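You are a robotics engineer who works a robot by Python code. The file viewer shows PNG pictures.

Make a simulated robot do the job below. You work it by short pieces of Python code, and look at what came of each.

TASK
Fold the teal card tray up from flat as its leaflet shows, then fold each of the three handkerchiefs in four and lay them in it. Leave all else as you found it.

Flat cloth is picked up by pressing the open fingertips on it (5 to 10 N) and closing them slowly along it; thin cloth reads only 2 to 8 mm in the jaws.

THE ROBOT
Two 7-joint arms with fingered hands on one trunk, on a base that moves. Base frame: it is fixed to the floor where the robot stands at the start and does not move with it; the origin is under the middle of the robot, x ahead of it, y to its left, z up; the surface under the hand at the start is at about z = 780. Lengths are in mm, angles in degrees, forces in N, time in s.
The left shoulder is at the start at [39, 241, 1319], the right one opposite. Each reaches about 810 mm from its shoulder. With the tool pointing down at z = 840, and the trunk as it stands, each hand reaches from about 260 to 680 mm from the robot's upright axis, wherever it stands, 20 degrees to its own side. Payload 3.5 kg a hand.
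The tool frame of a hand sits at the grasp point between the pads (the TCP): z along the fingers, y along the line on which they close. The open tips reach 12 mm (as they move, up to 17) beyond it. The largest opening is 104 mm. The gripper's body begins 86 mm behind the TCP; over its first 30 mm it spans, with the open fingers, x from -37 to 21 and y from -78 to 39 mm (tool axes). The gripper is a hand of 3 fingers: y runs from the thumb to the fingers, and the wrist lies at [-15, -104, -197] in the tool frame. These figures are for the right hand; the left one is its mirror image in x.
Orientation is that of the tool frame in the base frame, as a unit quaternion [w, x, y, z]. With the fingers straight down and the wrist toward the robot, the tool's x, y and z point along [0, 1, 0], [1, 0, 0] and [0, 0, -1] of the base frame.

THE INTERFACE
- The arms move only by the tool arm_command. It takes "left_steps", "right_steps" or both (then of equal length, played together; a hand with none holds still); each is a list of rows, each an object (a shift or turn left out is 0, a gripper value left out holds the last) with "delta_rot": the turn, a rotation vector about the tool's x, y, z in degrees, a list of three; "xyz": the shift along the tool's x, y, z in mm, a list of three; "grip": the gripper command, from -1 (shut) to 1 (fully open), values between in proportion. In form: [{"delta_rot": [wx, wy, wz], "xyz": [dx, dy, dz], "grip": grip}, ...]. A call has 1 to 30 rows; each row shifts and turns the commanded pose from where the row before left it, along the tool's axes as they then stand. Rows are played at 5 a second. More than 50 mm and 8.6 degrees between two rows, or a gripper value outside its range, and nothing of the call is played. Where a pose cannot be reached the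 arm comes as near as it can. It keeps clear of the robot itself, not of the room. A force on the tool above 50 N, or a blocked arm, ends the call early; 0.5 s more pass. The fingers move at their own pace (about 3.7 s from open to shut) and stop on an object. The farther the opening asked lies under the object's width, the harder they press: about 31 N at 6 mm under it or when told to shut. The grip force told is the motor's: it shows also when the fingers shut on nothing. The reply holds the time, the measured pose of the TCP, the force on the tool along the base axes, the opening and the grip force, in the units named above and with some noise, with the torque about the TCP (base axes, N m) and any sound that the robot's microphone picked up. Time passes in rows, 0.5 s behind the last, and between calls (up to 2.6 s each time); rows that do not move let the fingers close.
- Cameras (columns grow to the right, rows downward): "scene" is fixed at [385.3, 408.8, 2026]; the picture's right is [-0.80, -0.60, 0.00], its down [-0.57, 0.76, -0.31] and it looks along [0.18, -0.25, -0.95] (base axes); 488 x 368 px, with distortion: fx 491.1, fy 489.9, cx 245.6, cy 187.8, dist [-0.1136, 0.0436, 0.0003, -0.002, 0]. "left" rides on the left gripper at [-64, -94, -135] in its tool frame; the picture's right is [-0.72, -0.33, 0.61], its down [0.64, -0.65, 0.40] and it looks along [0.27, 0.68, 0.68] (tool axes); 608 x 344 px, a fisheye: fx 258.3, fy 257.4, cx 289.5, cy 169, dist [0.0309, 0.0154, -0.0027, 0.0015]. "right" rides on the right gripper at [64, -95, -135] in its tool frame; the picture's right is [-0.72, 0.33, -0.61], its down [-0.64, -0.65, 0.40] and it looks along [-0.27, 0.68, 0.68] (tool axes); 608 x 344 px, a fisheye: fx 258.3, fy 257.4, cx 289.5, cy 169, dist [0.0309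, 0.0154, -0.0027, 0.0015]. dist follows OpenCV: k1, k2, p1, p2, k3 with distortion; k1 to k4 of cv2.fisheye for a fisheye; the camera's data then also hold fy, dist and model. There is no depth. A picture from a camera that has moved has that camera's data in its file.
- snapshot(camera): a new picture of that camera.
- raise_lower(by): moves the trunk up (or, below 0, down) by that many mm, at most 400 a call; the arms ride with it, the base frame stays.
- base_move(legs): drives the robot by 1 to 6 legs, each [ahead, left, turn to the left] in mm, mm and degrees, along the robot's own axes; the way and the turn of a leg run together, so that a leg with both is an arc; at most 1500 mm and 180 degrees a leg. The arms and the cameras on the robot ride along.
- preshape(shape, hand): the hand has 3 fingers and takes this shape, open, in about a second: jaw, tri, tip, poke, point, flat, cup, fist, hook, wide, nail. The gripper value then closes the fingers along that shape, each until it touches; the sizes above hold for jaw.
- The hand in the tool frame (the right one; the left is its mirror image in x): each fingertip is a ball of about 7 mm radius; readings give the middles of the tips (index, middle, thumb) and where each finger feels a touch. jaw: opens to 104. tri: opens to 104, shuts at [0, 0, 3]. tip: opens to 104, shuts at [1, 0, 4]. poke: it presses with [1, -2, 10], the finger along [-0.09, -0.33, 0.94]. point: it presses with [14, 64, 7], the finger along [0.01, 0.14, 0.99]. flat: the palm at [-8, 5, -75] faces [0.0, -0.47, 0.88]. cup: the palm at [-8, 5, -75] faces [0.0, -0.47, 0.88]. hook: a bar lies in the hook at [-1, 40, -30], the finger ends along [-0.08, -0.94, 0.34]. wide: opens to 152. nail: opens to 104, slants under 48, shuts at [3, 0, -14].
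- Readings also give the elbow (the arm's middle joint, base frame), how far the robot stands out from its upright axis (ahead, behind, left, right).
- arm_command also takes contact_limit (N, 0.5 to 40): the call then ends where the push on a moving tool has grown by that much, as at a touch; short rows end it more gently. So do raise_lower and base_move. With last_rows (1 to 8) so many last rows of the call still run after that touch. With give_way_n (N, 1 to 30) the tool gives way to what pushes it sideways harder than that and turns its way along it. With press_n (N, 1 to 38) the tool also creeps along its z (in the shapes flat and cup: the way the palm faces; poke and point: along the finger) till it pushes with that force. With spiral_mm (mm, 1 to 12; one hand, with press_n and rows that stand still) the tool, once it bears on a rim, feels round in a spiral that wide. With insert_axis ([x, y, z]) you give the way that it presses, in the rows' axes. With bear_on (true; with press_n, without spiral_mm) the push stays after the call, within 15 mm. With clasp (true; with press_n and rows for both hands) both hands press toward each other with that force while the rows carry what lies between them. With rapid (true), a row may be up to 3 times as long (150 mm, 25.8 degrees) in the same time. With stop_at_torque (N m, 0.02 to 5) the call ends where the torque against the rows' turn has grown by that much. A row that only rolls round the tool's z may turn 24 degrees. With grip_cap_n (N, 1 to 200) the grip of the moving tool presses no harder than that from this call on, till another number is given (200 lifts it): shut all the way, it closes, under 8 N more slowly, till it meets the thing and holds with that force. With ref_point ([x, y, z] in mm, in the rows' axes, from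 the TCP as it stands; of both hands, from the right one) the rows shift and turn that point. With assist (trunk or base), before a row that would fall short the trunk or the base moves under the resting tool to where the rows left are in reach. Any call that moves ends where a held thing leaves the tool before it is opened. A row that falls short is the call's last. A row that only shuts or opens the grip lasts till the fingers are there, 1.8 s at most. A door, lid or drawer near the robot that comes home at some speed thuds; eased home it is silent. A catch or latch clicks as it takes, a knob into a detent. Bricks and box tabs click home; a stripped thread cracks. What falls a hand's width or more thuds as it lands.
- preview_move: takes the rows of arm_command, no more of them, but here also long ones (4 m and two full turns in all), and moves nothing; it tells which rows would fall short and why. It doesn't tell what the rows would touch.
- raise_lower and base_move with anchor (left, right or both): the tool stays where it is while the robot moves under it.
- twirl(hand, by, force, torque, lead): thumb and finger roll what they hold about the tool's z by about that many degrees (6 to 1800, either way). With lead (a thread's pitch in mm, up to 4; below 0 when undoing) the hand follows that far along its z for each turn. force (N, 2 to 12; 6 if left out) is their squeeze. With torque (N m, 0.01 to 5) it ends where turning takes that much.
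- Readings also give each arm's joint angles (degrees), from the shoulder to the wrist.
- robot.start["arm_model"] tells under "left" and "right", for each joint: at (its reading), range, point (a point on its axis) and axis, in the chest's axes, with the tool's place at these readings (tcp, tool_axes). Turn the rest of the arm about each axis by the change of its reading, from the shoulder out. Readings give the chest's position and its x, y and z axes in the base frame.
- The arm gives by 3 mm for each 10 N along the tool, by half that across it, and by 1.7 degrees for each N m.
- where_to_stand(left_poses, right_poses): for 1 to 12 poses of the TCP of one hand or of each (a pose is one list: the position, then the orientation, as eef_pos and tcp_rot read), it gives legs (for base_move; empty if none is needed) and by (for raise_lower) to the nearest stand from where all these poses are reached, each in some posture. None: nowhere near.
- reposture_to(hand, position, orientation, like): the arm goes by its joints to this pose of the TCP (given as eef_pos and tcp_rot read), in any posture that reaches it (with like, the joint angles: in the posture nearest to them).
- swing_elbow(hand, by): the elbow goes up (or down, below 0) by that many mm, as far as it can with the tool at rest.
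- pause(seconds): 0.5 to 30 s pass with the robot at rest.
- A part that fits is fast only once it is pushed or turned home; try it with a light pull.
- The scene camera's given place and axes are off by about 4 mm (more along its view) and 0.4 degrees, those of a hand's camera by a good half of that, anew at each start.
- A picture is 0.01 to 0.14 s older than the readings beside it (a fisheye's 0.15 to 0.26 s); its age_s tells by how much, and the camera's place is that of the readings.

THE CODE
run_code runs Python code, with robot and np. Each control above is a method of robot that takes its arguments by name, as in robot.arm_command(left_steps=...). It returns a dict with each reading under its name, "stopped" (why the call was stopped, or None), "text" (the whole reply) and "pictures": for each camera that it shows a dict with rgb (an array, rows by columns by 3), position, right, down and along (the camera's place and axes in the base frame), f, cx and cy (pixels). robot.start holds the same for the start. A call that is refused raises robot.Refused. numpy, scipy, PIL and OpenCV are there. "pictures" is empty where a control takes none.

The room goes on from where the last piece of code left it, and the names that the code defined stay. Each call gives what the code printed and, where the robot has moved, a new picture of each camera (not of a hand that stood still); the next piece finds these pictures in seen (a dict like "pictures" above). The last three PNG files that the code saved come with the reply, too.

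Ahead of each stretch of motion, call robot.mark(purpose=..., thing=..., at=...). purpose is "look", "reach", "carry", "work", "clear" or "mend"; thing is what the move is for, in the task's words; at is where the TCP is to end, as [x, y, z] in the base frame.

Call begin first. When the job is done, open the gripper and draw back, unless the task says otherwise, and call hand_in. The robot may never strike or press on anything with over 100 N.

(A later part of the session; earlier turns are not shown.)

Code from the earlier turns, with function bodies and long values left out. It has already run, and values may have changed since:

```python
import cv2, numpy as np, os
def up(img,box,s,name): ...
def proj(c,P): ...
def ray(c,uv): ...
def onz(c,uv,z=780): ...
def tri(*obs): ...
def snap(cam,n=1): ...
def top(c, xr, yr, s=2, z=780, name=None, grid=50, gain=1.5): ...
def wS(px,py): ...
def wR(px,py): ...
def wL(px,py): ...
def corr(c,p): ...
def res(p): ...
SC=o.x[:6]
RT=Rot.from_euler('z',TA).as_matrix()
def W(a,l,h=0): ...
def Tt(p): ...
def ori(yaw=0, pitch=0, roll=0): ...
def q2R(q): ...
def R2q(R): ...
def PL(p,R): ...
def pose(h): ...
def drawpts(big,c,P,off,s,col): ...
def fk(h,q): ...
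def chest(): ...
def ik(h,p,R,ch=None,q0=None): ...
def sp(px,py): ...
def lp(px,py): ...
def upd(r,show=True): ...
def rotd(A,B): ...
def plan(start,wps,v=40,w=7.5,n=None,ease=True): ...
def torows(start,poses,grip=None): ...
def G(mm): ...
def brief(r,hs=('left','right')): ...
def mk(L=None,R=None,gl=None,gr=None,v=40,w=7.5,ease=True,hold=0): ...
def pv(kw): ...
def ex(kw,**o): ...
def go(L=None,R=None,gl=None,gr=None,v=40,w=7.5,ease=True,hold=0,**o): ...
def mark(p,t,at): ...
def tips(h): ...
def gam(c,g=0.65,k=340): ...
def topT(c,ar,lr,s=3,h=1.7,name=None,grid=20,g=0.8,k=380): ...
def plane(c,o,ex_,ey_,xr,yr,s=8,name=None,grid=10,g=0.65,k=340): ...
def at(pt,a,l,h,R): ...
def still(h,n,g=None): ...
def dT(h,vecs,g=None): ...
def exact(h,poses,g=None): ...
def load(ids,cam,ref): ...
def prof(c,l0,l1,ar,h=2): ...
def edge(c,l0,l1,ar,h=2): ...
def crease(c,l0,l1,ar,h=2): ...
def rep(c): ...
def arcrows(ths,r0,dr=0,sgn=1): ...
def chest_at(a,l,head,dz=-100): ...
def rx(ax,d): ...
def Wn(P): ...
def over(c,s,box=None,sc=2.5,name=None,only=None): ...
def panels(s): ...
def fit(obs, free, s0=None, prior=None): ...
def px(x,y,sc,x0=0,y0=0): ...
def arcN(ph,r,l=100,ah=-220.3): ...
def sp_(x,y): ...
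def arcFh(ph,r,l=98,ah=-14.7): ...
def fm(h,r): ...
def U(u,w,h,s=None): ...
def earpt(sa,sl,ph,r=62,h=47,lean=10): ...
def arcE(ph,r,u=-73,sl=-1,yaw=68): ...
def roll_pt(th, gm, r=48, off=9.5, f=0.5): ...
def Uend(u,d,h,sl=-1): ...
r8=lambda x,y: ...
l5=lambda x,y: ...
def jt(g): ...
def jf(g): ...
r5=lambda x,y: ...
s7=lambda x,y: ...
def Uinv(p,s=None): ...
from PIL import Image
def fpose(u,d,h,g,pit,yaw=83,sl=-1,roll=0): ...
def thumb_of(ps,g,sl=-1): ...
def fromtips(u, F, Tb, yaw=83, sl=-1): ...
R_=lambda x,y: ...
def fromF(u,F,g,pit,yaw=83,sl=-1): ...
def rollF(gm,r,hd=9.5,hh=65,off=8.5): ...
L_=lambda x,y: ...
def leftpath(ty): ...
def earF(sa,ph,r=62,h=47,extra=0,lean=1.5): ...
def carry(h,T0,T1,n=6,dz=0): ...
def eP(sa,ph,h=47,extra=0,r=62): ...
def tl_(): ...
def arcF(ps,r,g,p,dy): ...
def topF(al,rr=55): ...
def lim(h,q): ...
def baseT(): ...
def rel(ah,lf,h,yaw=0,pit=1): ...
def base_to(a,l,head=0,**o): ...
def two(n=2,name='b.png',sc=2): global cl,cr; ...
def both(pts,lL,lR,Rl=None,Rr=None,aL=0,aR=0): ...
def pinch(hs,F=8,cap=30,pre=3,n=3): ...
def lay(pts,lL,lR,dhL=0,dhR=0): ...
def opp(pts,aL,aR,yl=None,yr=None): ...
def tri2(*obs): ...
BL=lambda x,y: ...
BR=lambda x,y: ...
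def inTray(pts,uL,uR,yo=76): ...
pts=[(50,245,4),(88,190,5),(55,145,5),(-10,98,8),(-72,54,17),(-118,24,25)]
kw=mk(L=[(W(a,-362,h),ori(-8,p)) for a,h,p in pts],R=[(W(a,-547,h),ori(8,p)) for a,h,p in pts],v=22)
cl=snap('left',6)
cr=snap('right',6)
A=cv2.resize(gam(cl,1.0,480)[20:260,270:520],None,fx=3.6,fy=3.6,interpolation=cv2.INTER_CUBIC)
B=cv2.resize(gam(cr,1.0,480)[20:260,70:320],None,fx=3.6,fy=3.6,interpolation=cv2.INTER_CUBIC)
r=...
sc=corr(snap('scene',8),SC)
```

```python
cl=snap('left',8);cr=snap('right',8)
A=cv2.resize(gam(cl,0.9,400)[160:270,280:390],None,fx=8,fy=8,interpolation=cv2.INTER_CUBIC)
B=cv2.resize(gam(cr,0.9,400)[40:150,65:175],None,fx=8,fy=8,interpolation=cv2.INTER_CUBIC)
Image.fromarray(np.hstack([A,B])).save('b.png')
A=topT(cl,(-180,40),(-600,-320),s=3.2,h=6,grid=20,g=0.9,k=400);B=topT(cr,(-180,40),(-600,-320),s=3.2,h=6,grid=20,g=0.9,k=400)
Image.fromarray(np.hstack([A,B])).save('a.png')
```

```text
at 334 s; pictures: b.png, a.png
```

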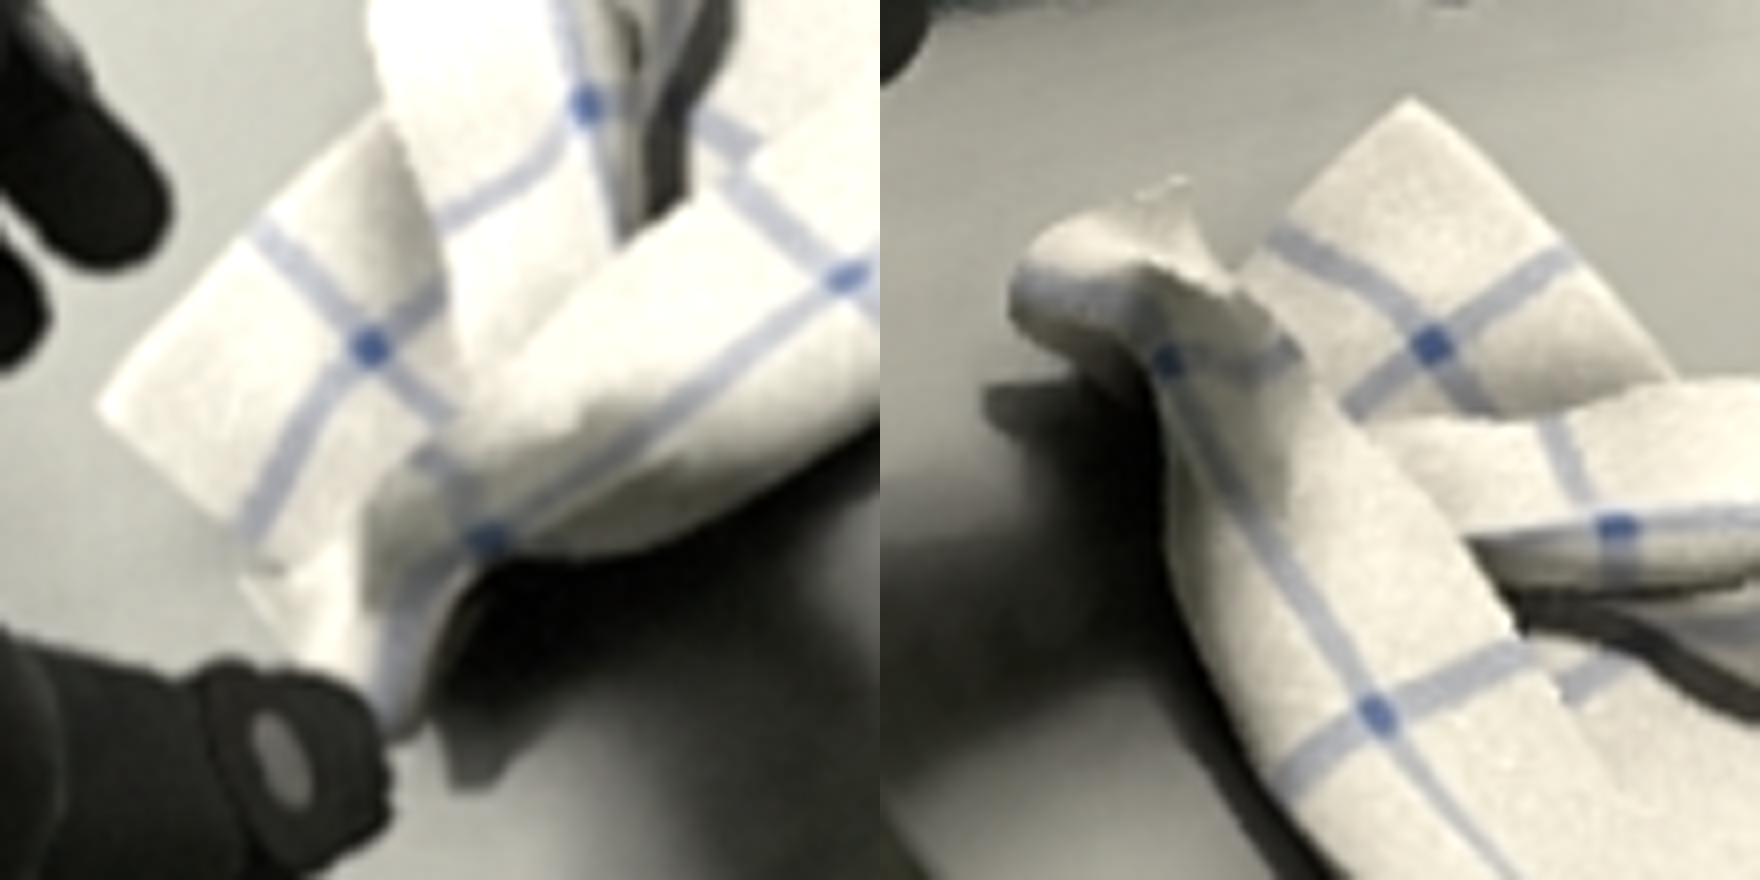

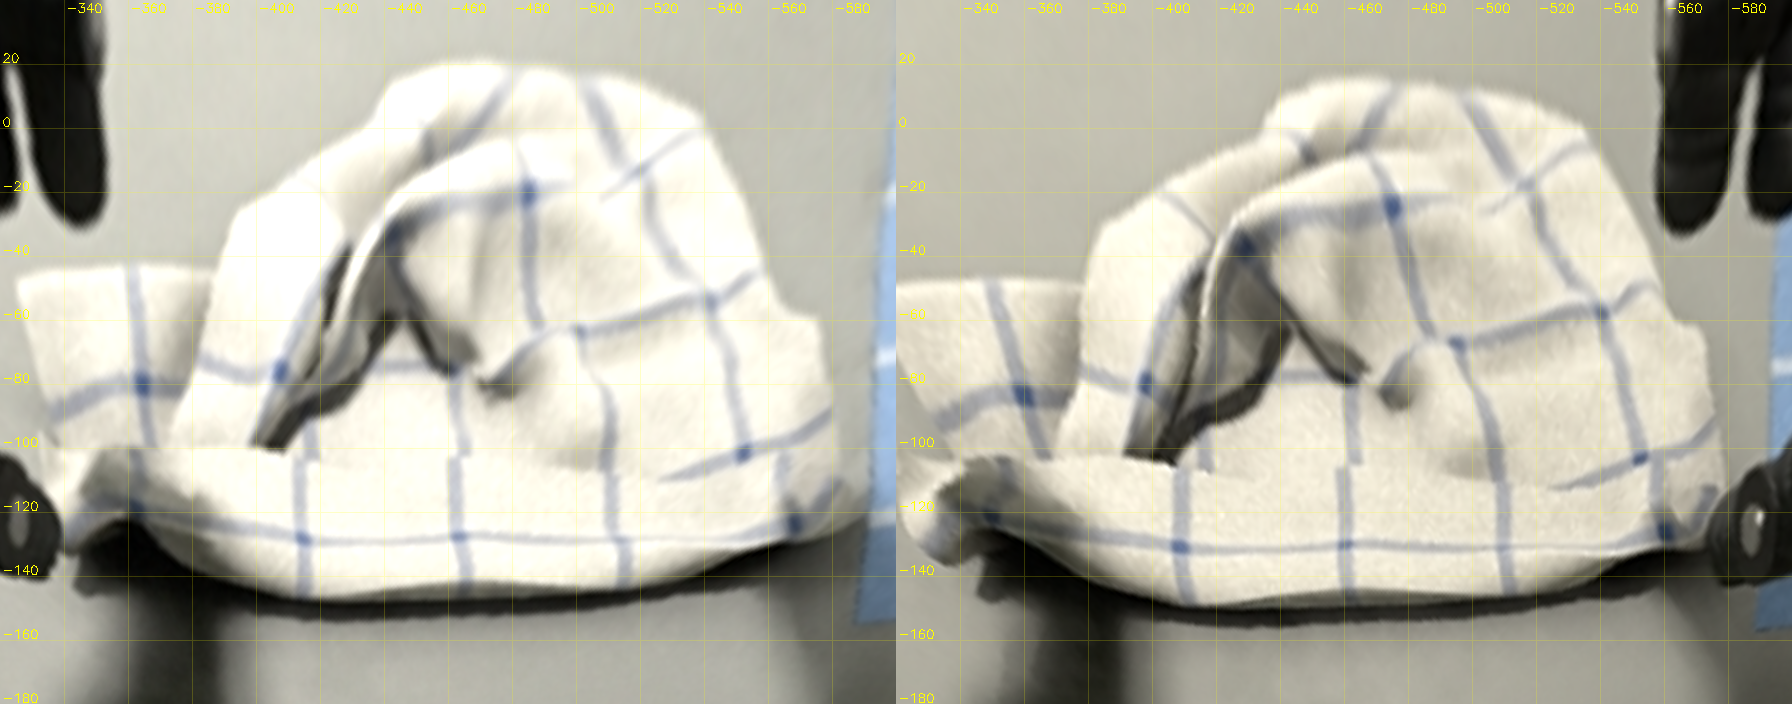

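```python
def chk(L,R,ch=None):
    out=[]
    for h,w in(('left',L),('right',R)):
        if w is None: continue
        q=None
        for p,Rm in w:
            e,q,el=ik(h,p,Rm,ch,q);out.append((h[0],round(e,1),np.round(q).astype(int).tolist()))
    return out
L1=[(W(-70,-420,75),ori(-35,5)),(W(-18,-510,45),ori(-60,1)),(W(-18,-511,16),ori(-60,1))]
R1=[(W(-135,-560,75),ori(45,5)),(W(-120,-548,45),ori(78,1)),(W(-120,-547,16),ori(78,1))]
kw=mk(L=L1,R=R1,gl=G(44),gr=G(44),v=30)
pv(kw)
# long preview of the whole lift and lay
def longrows(h,wps):
    return torows(pose(h),wps,None)
Lw=L1[1:]+[(W(a,l,h),ori(-70,1)) for a,l,h in[(10,-470,120),(22,-380,230),(22,-320,255),(22,-360,225),(22,-420,175),(22,-490,100),(22,-555,22)]]
Rw=R1[1:]+[(W(a,l,h),ori(74,1)) for a,l,h in[(-100,-490,120),(-92,-385,230),(-92,-320,255),(-92,-360,225),(-92,-420,175),(-92,-490,100),(-92,-555,22)]]
print(robot.preview_move(left_steps=longrows('left',Lw),right_steps=longrows('right',Rw))['text'][:1200])
```

```text
preview 12 rows: every row is in reach
left fingertips at the last pose, as now bent (base frame): [[565.0, -365.0, 794.0], [580.0, -358.0, 794.0], [546.0, -309.0, 793.0]]
right fingertips at the last pose, as now bent (base frame): [[455.0, -331.0, 793.0], [471.0, -336.0, 793.0], [442.0, -389.0, 793.0]]
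every row is in reach
left fingertips at the last pose, as now bent (base frame): [[595.0, -414.0, 800.0], [611.0, -410.0, 800.0], [586.0, -355.0, 799.0]]
right fingertips at the last pose, as now bent (base frame): [[484.0, -342.0, 800.0], [500.0, -349.0, 799.0], [467.0, -399.0, 799.0]]
at 334 s; pictures: scene
```

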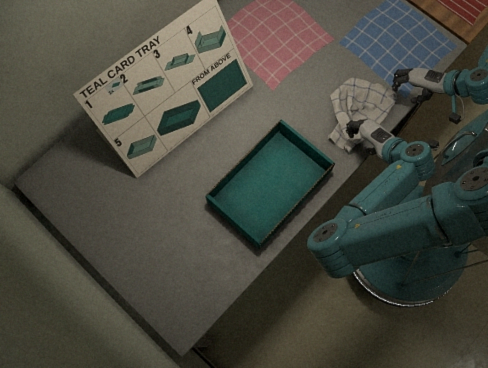

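```python
mark('mend','white handkerchief',W(-19,-511,16))
L1=[(W(-70,-420,75),ori(-35,5)),(W(-19,-510,45),ori(-60,1)),(W(-19,-511,17),ori(-60,1))]
R1=[(W(-135,-560,75),ori(45,5)),(W(-119,-547,45),ori(78,1)),(W(-119,-546,17),ori(78,1))]
r=go(L=L1,R=R1,gl=G(42),gr=G(44),v=30)
if not r['stopped']:
    r=pinch(['left','right'],F=7)
    if not r['stopped']:
        mark('mend','white handkerchief',W(20,-325,255))
        Lw=[(W(a,l,h),ori(y,1)) for a,l,h,y in[(-14,-500,60,-62),(8,-460,130,-68),(20,-380,230,-70),(20,-325,255,-70)]]
        Rw=[(W(a,l,h),ori(y,1)) for a,l,h,y in[(-114,-532,60,77),(-98,-478,130,75),(-88,-385,230,74),(-88,-325,255,74)]]
        r=go(L=Lw,R=Rw,v=28)
two(2)
```

```text
t 336.5 stopped: None
  left T [ -17.9 -510.7   17.5] F(T) [ 0.  -0.2  0.5] gap 41.2 gf 0.1 elb [-149. -179.  346.] q [70, 14, -108, 80, 48, -28, 30]
  right T [-119.  -545.9   17.3] F(T) [-0.2  1.2  0.2] gap 42.4 gf 0.2 elb [-162. -856.  404.] q [83, 33, -131, 105, 36, -13, 32]
   > left joints allow a turn about the tool's z of: [10.0, -60.0]
   > right joints allow a turn about the tool's z of: [140.0, -10.0]
t 340.2 stopped: None
  left T [ -18.5 -512.4   12.5] F(T) [-1.8  1.   8.7] gap 0.0 gf 30.0 elb [-149. -183.  342.] q [70, 14, -108, 79, 48, -28, 30]
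  right T [-118.9 -544.6   12.5] F(T) [0.4 0.3 5. ] gap 0.0 gf 30.2 elb [-163. -854.  400.] q [82, 33, -130, 104, 36, -12, 32]
   > left_mean force: [-0.88, 0.84, 6.0]
   > left_touch: [-, -, [-3.5, -13.8, 11.9]]
   > right_mean force: [-0.51, -0.22, 5.98]
   > right_touch: [-, -, [2.9, -14.7, 13.1]]
   > left joints allow a turn about the tool's z of: [0.0, -60.0]
   > right joints allow a turn about the tool's z of: [130.0, -10.0]
left [[-6.3, 1.9, 4.4], [11.0, -0.7, 2.8], [1.2, -9.1, 4.0]]
right [[5.9, 1.9, 3.9], [-10.0, 0.1, 4.5], [0.1, -10.4, 4.4]]
t 343.3 stopped: None
  left T [  21.  -324.1  251.4] F(T) [-0.7 -0.8  0.3] gap 0.0 gf 30.1 elb [-197.  -21.  488.] q [98, 49, -101, 100, 107, -46, -26]
  right T [ -87.3 -325.7  251.7] F(T) [ 0.6  1.4 -0.3] gap 0.0 gf 30.0 elb [-124. -691.  555.] q [111, 2, -113, 99, 83, -31, 32]
   > left joints allow a turn about the tool's z of: [150.0, -60.0]
   > right joints allow a turn about the tool's z of: [100.0, 0.0]
at 344 s; pictures: scene, right, left, b.png
```

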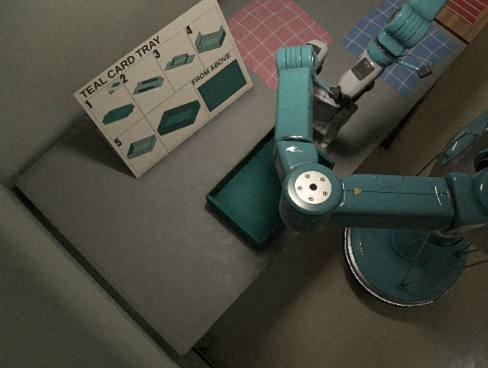

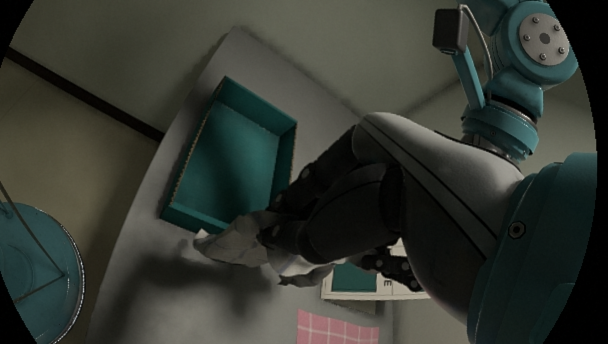

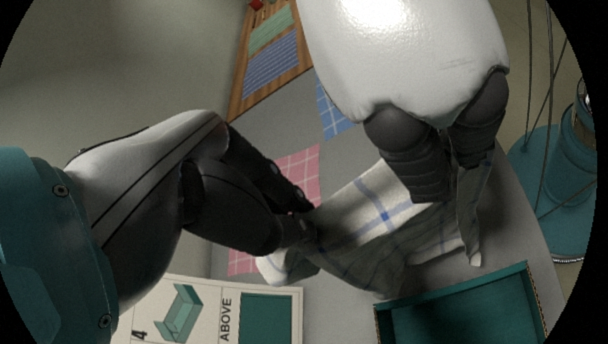

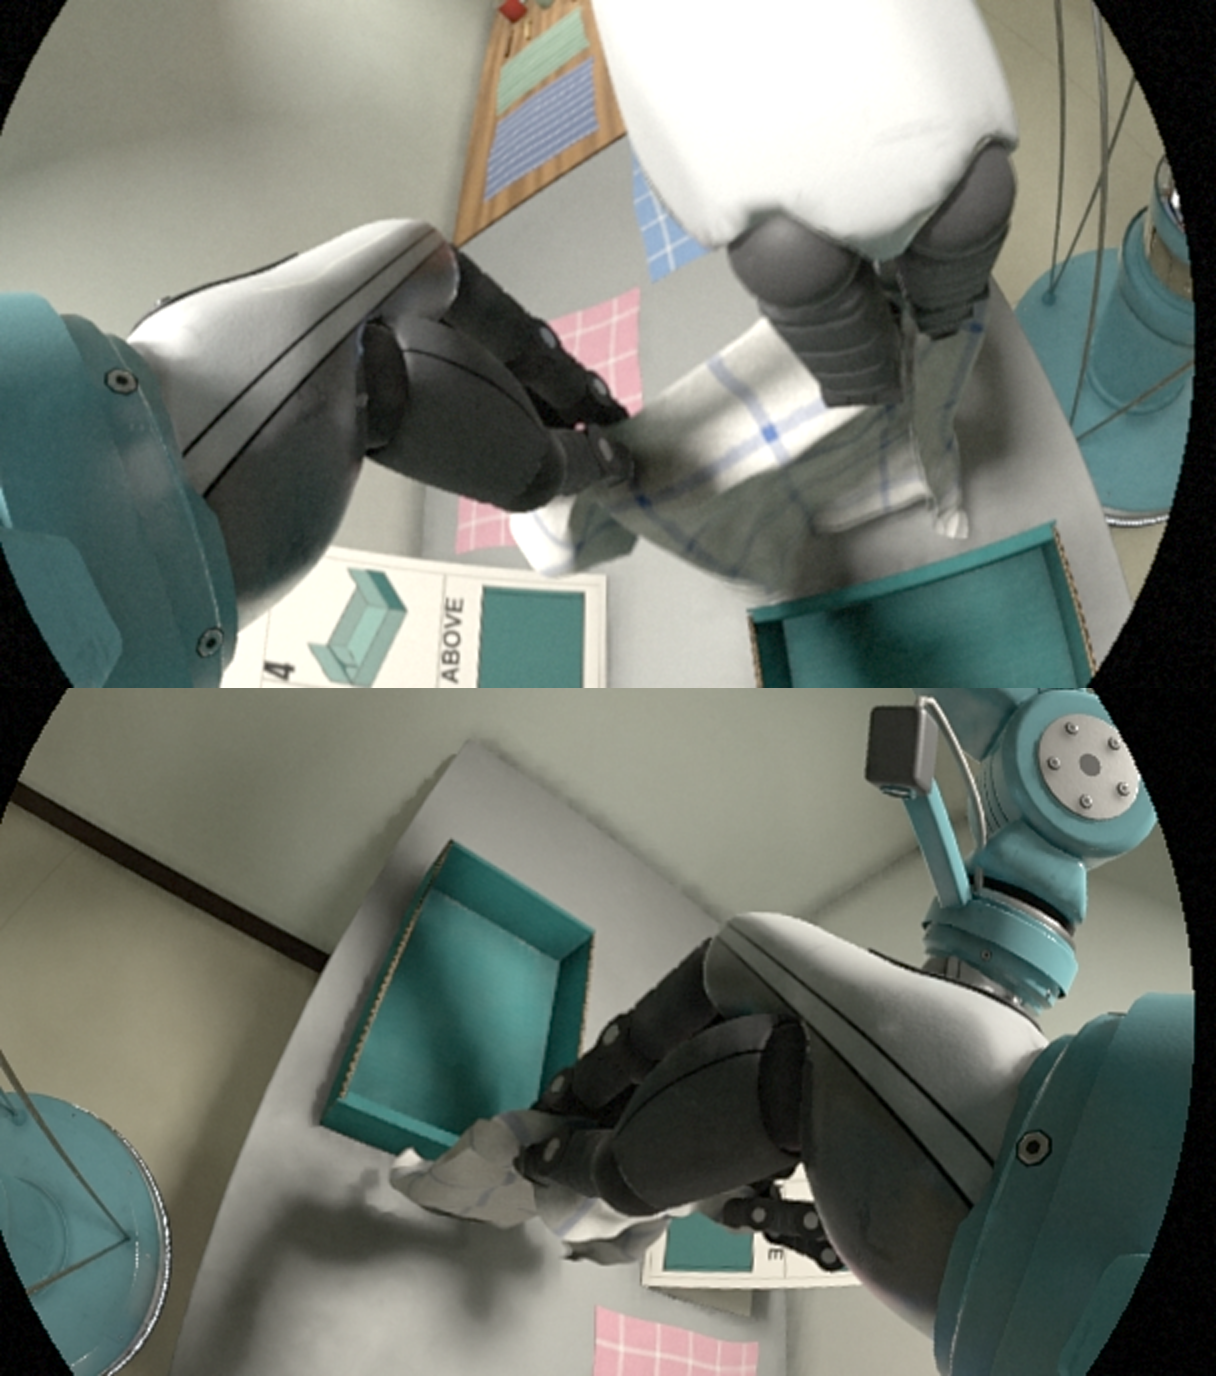

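```python
print('A',tri2(BL(952,532),BR(404,1156)))
for uv in[(775,596),(820,533),(890,510),(740,585)]:
    c,p=BL(*uv);d=ray(c,p);o=Tt(c['position']);dd=RT.T@d
    print(uv,[ (o+dd*(h-o[2])/dd[2]).round() for h in(0,20,40)])
cl=snap('left',6)
up(gam(cl,0.7,380),(240,140,520,320),5,'a.png')
sc=corr(snap('scene',6),SC);up(gam(sc,0.7,380),(290,50,400,180),8,'b.png')
```

```text
A (array([ -81.2, -286.3,   53.9]), [1.4, 1.4])
(775, 596) [array([  48., -279.,    0.]), array([  42., -278.,   20.]), array([  36., -276.,   40.])]
(820, 533) [array([   7., -317.,    0.]), array([   2., -313.,   20.]), array([  -2., -310.,   40.])]
(890, 510) [array([ -47., -318.,    0.]), array([ -48., -315.,   20.]), array([ -49., -312.,   40.])]
(740, 585) [array([  74., -292.,    0.]), array([  67., -290.,   20.]), array([  59., -288.,   40.])]
at 345 s; pictures: a.png, b.png
```

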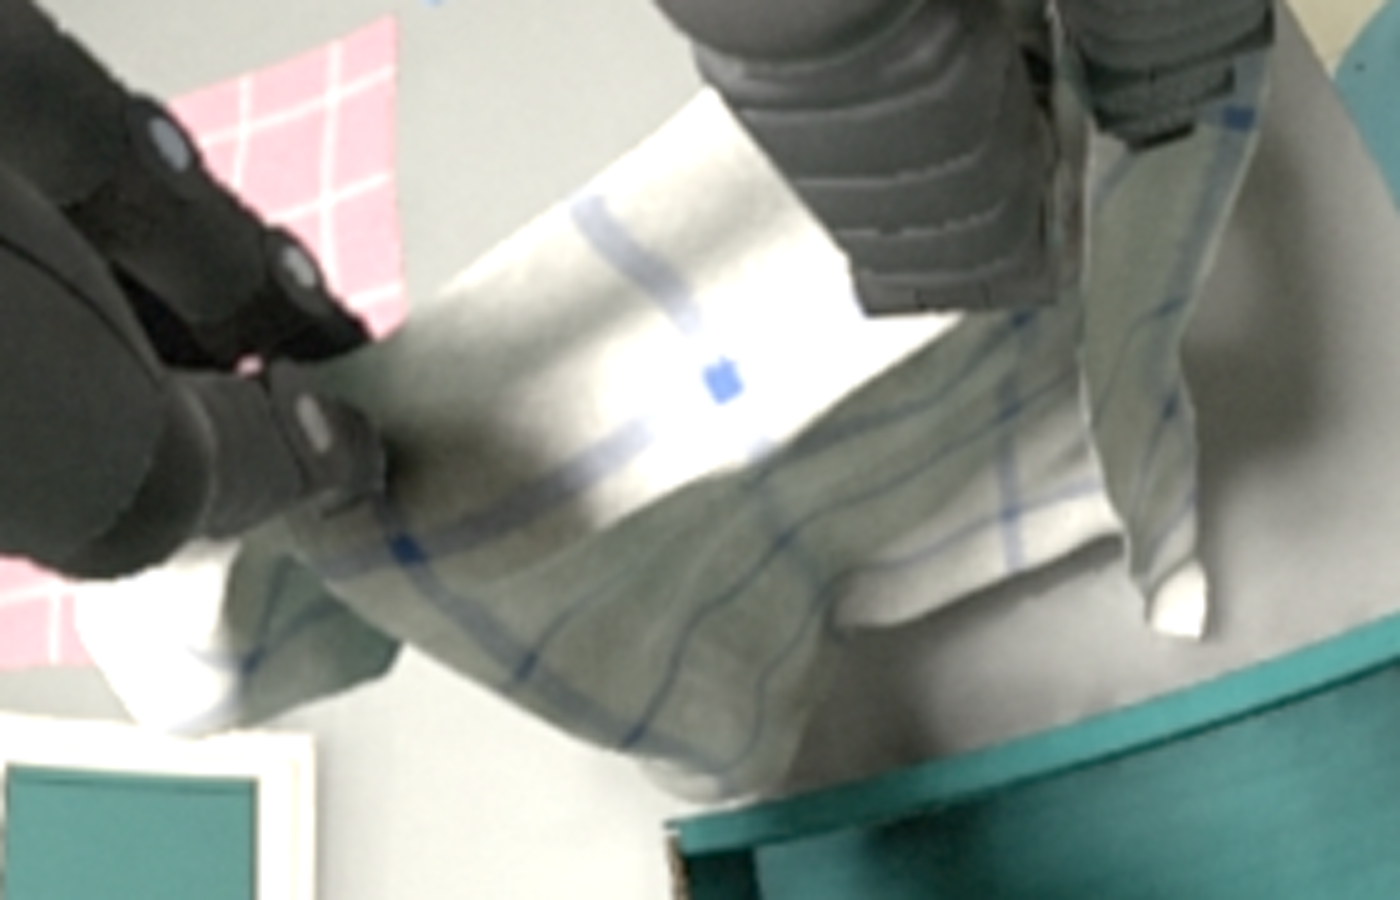

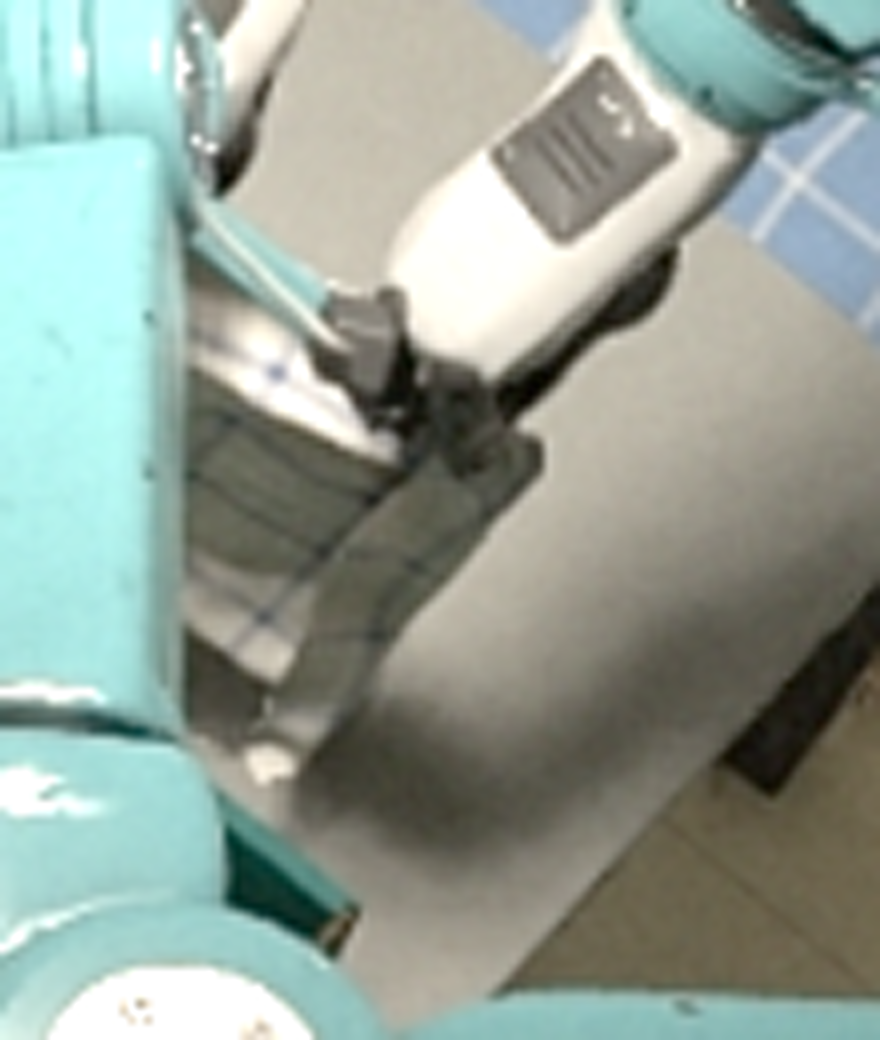

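```python
pts=[(-352,226),(-395,188),(-450,135),(-505,78),(-545,34),(-558,21)]
kw=mk(L=[(W(20,l,h),ori(-70,1)) for l,h in pts],R=[(W(-88,l,h),ori(74,1)) for l,h in pts],v=24)
r=pv(kw)
if 'every row is in reach' in r['text']:
    mark('mend','white handkerchief',W(20,-558,21))
    r=ex(kw)
    two(2)
    sc=corr(snap('scene',8),SC)
    topT(sc,(-200,140),(-640,-280),s=3,h=4,name='a.png',grid=20,g=1.1,k=520)
```

```text
preview 15 rows: every row is in reach
left fingertips at the last pose, as now bent (base frame): [[583.0, -390.0, 797.0], [600.0, -383.0, 798.0], [588.0, -378.0, 797.0]]
right fingertips at the last pose, as now bent (base frame): [[477.0, -371.0, 797.0], [491.0, -380.0, 797.0], [478.0, -384.0, 797.0]]
t 348.5 stopped: None
  left T [  19.  -558.1   20.7] F(T) [-0.8 -0.1  0.2] gap 0.0 gf 30.1 elb [-142. -250.  352.] q [72, 1, -109, 57, 91, -25, -17]
  right T [ -88.8 -558.    20.1] F(T) [-0.3  1.5 -0.3] gap 0.0 gf 29.7 elb [-161. -858.  411.] q [84, 34, -131, 102, 44, -11, 27]
   > left joints allow a turn about the tool's z of: [0.0, 0.0]
   > right joints allow a turn about the tool's z of: [130.0, -10.0]
at 349 s; pictures: scene, right, left, b.png, a.png
```

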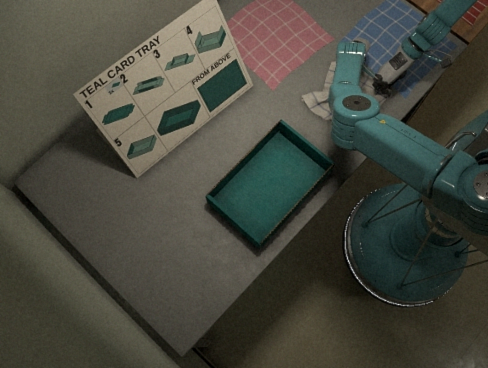

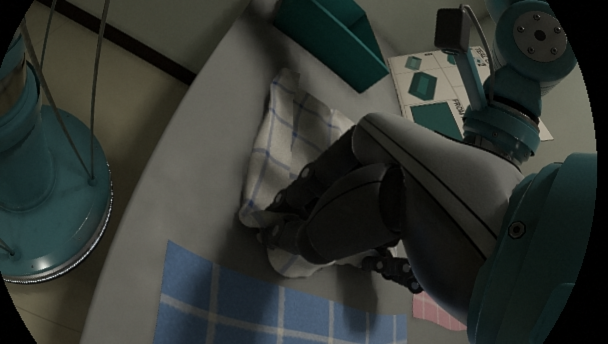

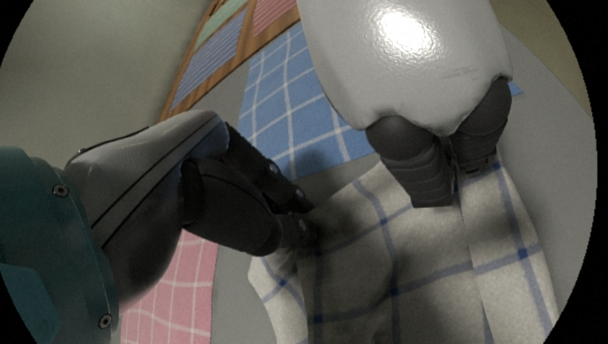

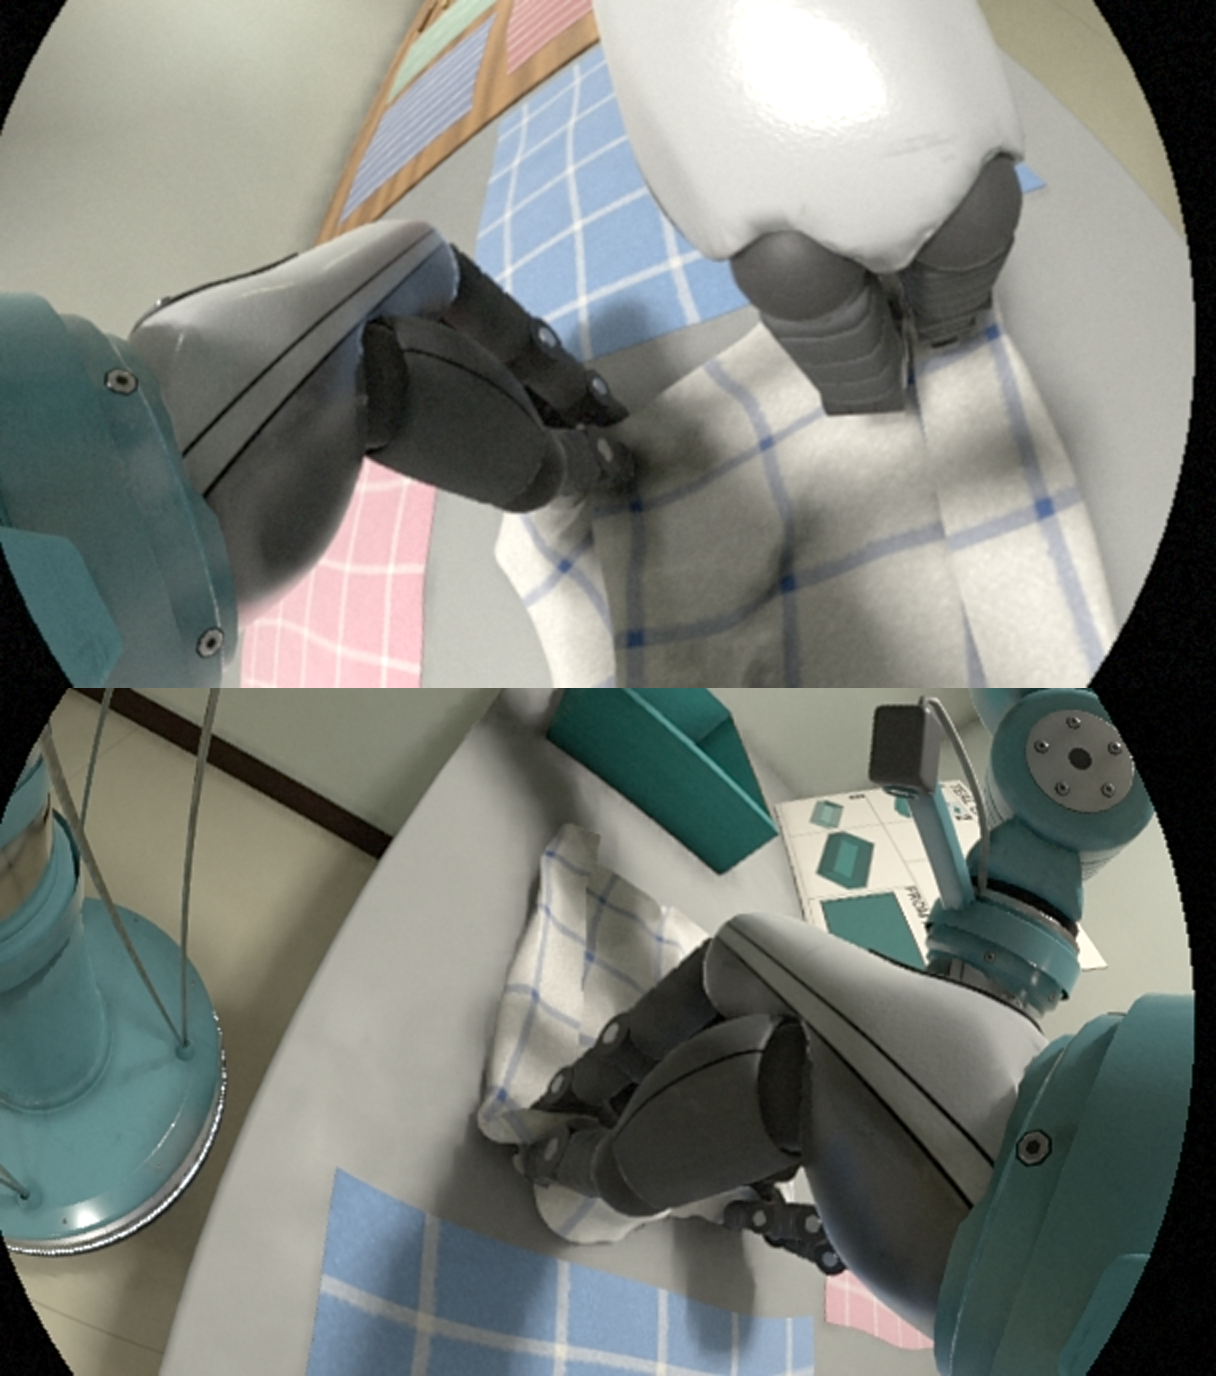

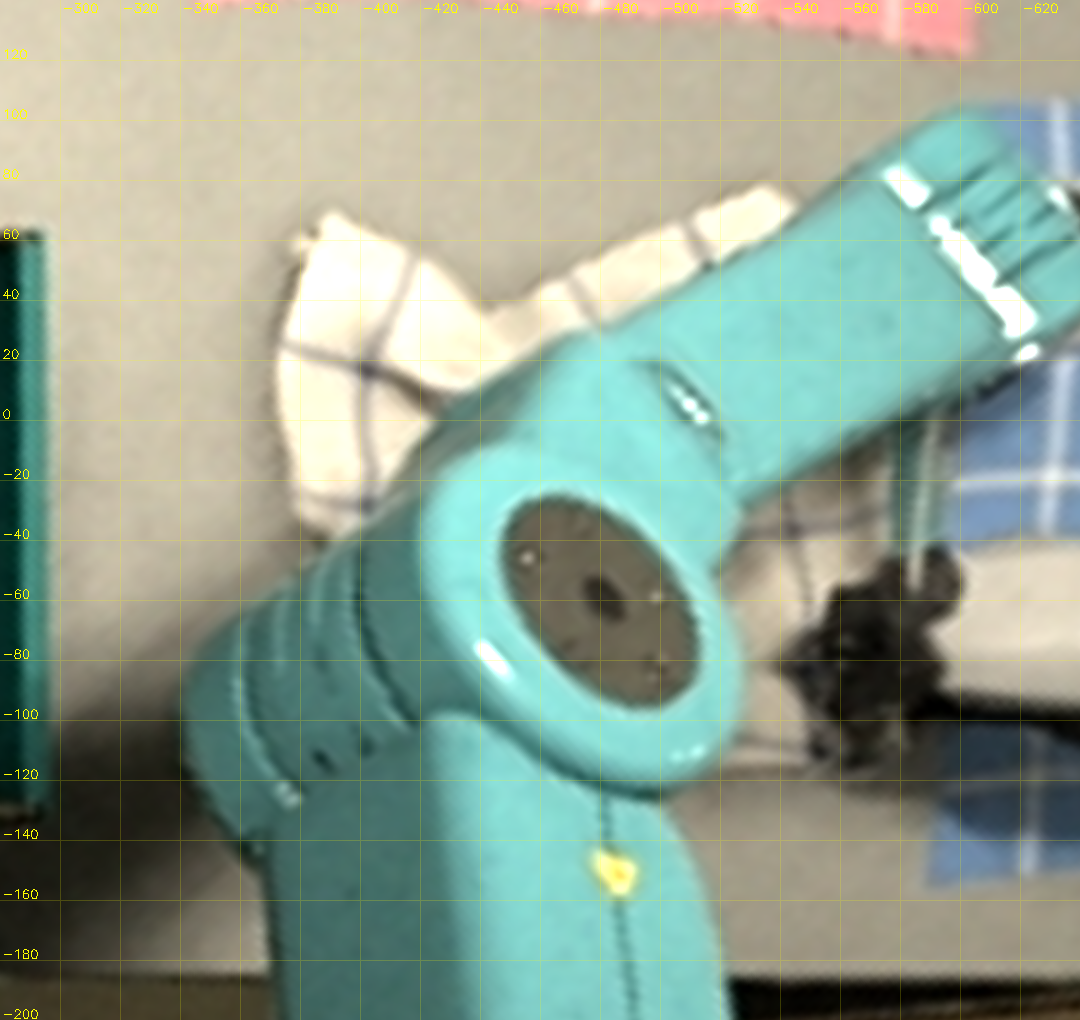

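```python
pts=[(-560,58),(-549,38),(-532,21)]
mark('mend','white handkerchief',W(20,-532,21))
r=go(L=[(W(20,l,h),ori(-70,1)) for l,h in pts],R=[(W(-88,l,h),ori(74,1)) for l,h in pts],v=14)
r=ex({h+'_steps':[dict(xyz=[0,0,0],grip=G(30))] for h in('left','right')})
mark('reach','white handkerchief',W(-35,-385,85))
L1=[(W(20,-528,60),ori(-68,1)),(W(-5,-455,90),ori(-38,1)),(W(-40,-375,85),ori(-8,1))]
R1=[(W(-88,-532,60),ori(72,1)),(W(-75,-560,90),ori(42,1)),(W(-40,-562,85),ori(8,1))]
kw=mk(L=L1,R=R1,gl=G(42),gr=G(42),v=30)
r=pv(kw)
if 'every row is in reach' in r['text']:
    ex(kw)
two(3)
A=topT(cl,(-150,110),(-610,-330),s=3.2,h=4,grid=20,g=0.9,k=400);B=topT(cr,(-150,110),(-610,-330),s=3.2,h=4,grid=20,g=0.9,k=400)
Image.fromarray(np.hstack([A,B])).save('a.png')
```

```text
t 350.7 stopped: None
  left T [  20.3 -532.    20.7] F(T) [-0.7 -0.2  0.2] gap 0.0 gf 30.5 elb [-139. -226.  356.] q [73, 6, -110, 61, 91, -24, -17]
  right T [ -87.3 -532.    21.5] F(T) [-0.5  0.5 -0.3] gap 0.0 gf 30.1 elb [-158. -845.  399.] q [82, 31, -126, 101, 43, -15, 29]
   > left joints allow a turn about the tool's z of: [0.0, 0.0]
   > right joints allow a turn about the tool's z of: [130.0, -10.0]
t 352.0 stopped: None
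  left T [  20.3 -532.1   20.8] F(T) [-0.1 -0.2  0. ] gap 28.1 gf 0.0 elb [-139. -226.  356.] q [73, 6, -110, 61, 91, -24, -17]
  right T [ -87.4 -532.    21.5] F(T) [-1.   0.3 -0.5] gap 31.5 gf 0.1 elb [-159. -845.  399.] q [82, 31, -126, 101, 43, -15, 29]
   > left_mean force: [-0.38, -0.2, 0.06]
   > right_mean force: [-0.65, 0.43, -0.32]
   > left joints allow a turn about the tool's z of: [0.0, 0.0]
   > right joints allow a turn about the tool's z of: [130.0, -10.0]
preview 11 rows: every row is in reach
left fingertips at the last pose, as now bent (base frame): [[570.0, -209.0, 862.0], [574.0, -193.0, 862.0], [528.0, -192.0, 862.0]]
right fingertips at the last pose, as now bent (base frame): [[552.0, -377.0, 862.0], [552.0, -394.0, 862.0], [507.0, -385.0, 862.0]]
t 354.7 stopped: None
  left T [ -40.7 -374.3   85.1] F(T) [-0.1 -0.   0.2] gap 38.3 gf 0.1 elb [-189.  -76.  348.] q [66, 36, -98, 116, 19, -74, 88]
  right T [ -40.2 -561.8   85. ] F(T) [-1.4  1.   0.3] gap 41.9 gf 0.1 elb [-189. -860.  348.] q [66, 35, -98, 116, 19, -74, 87]
   > left joints allow a turn about the tool's z of: [60.0, -100.0]
   > right joints allow a turn about the tool's z of: [100.0, -60.0]
at 355 s; pictures: scene, right, left, b.png, a.png
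```

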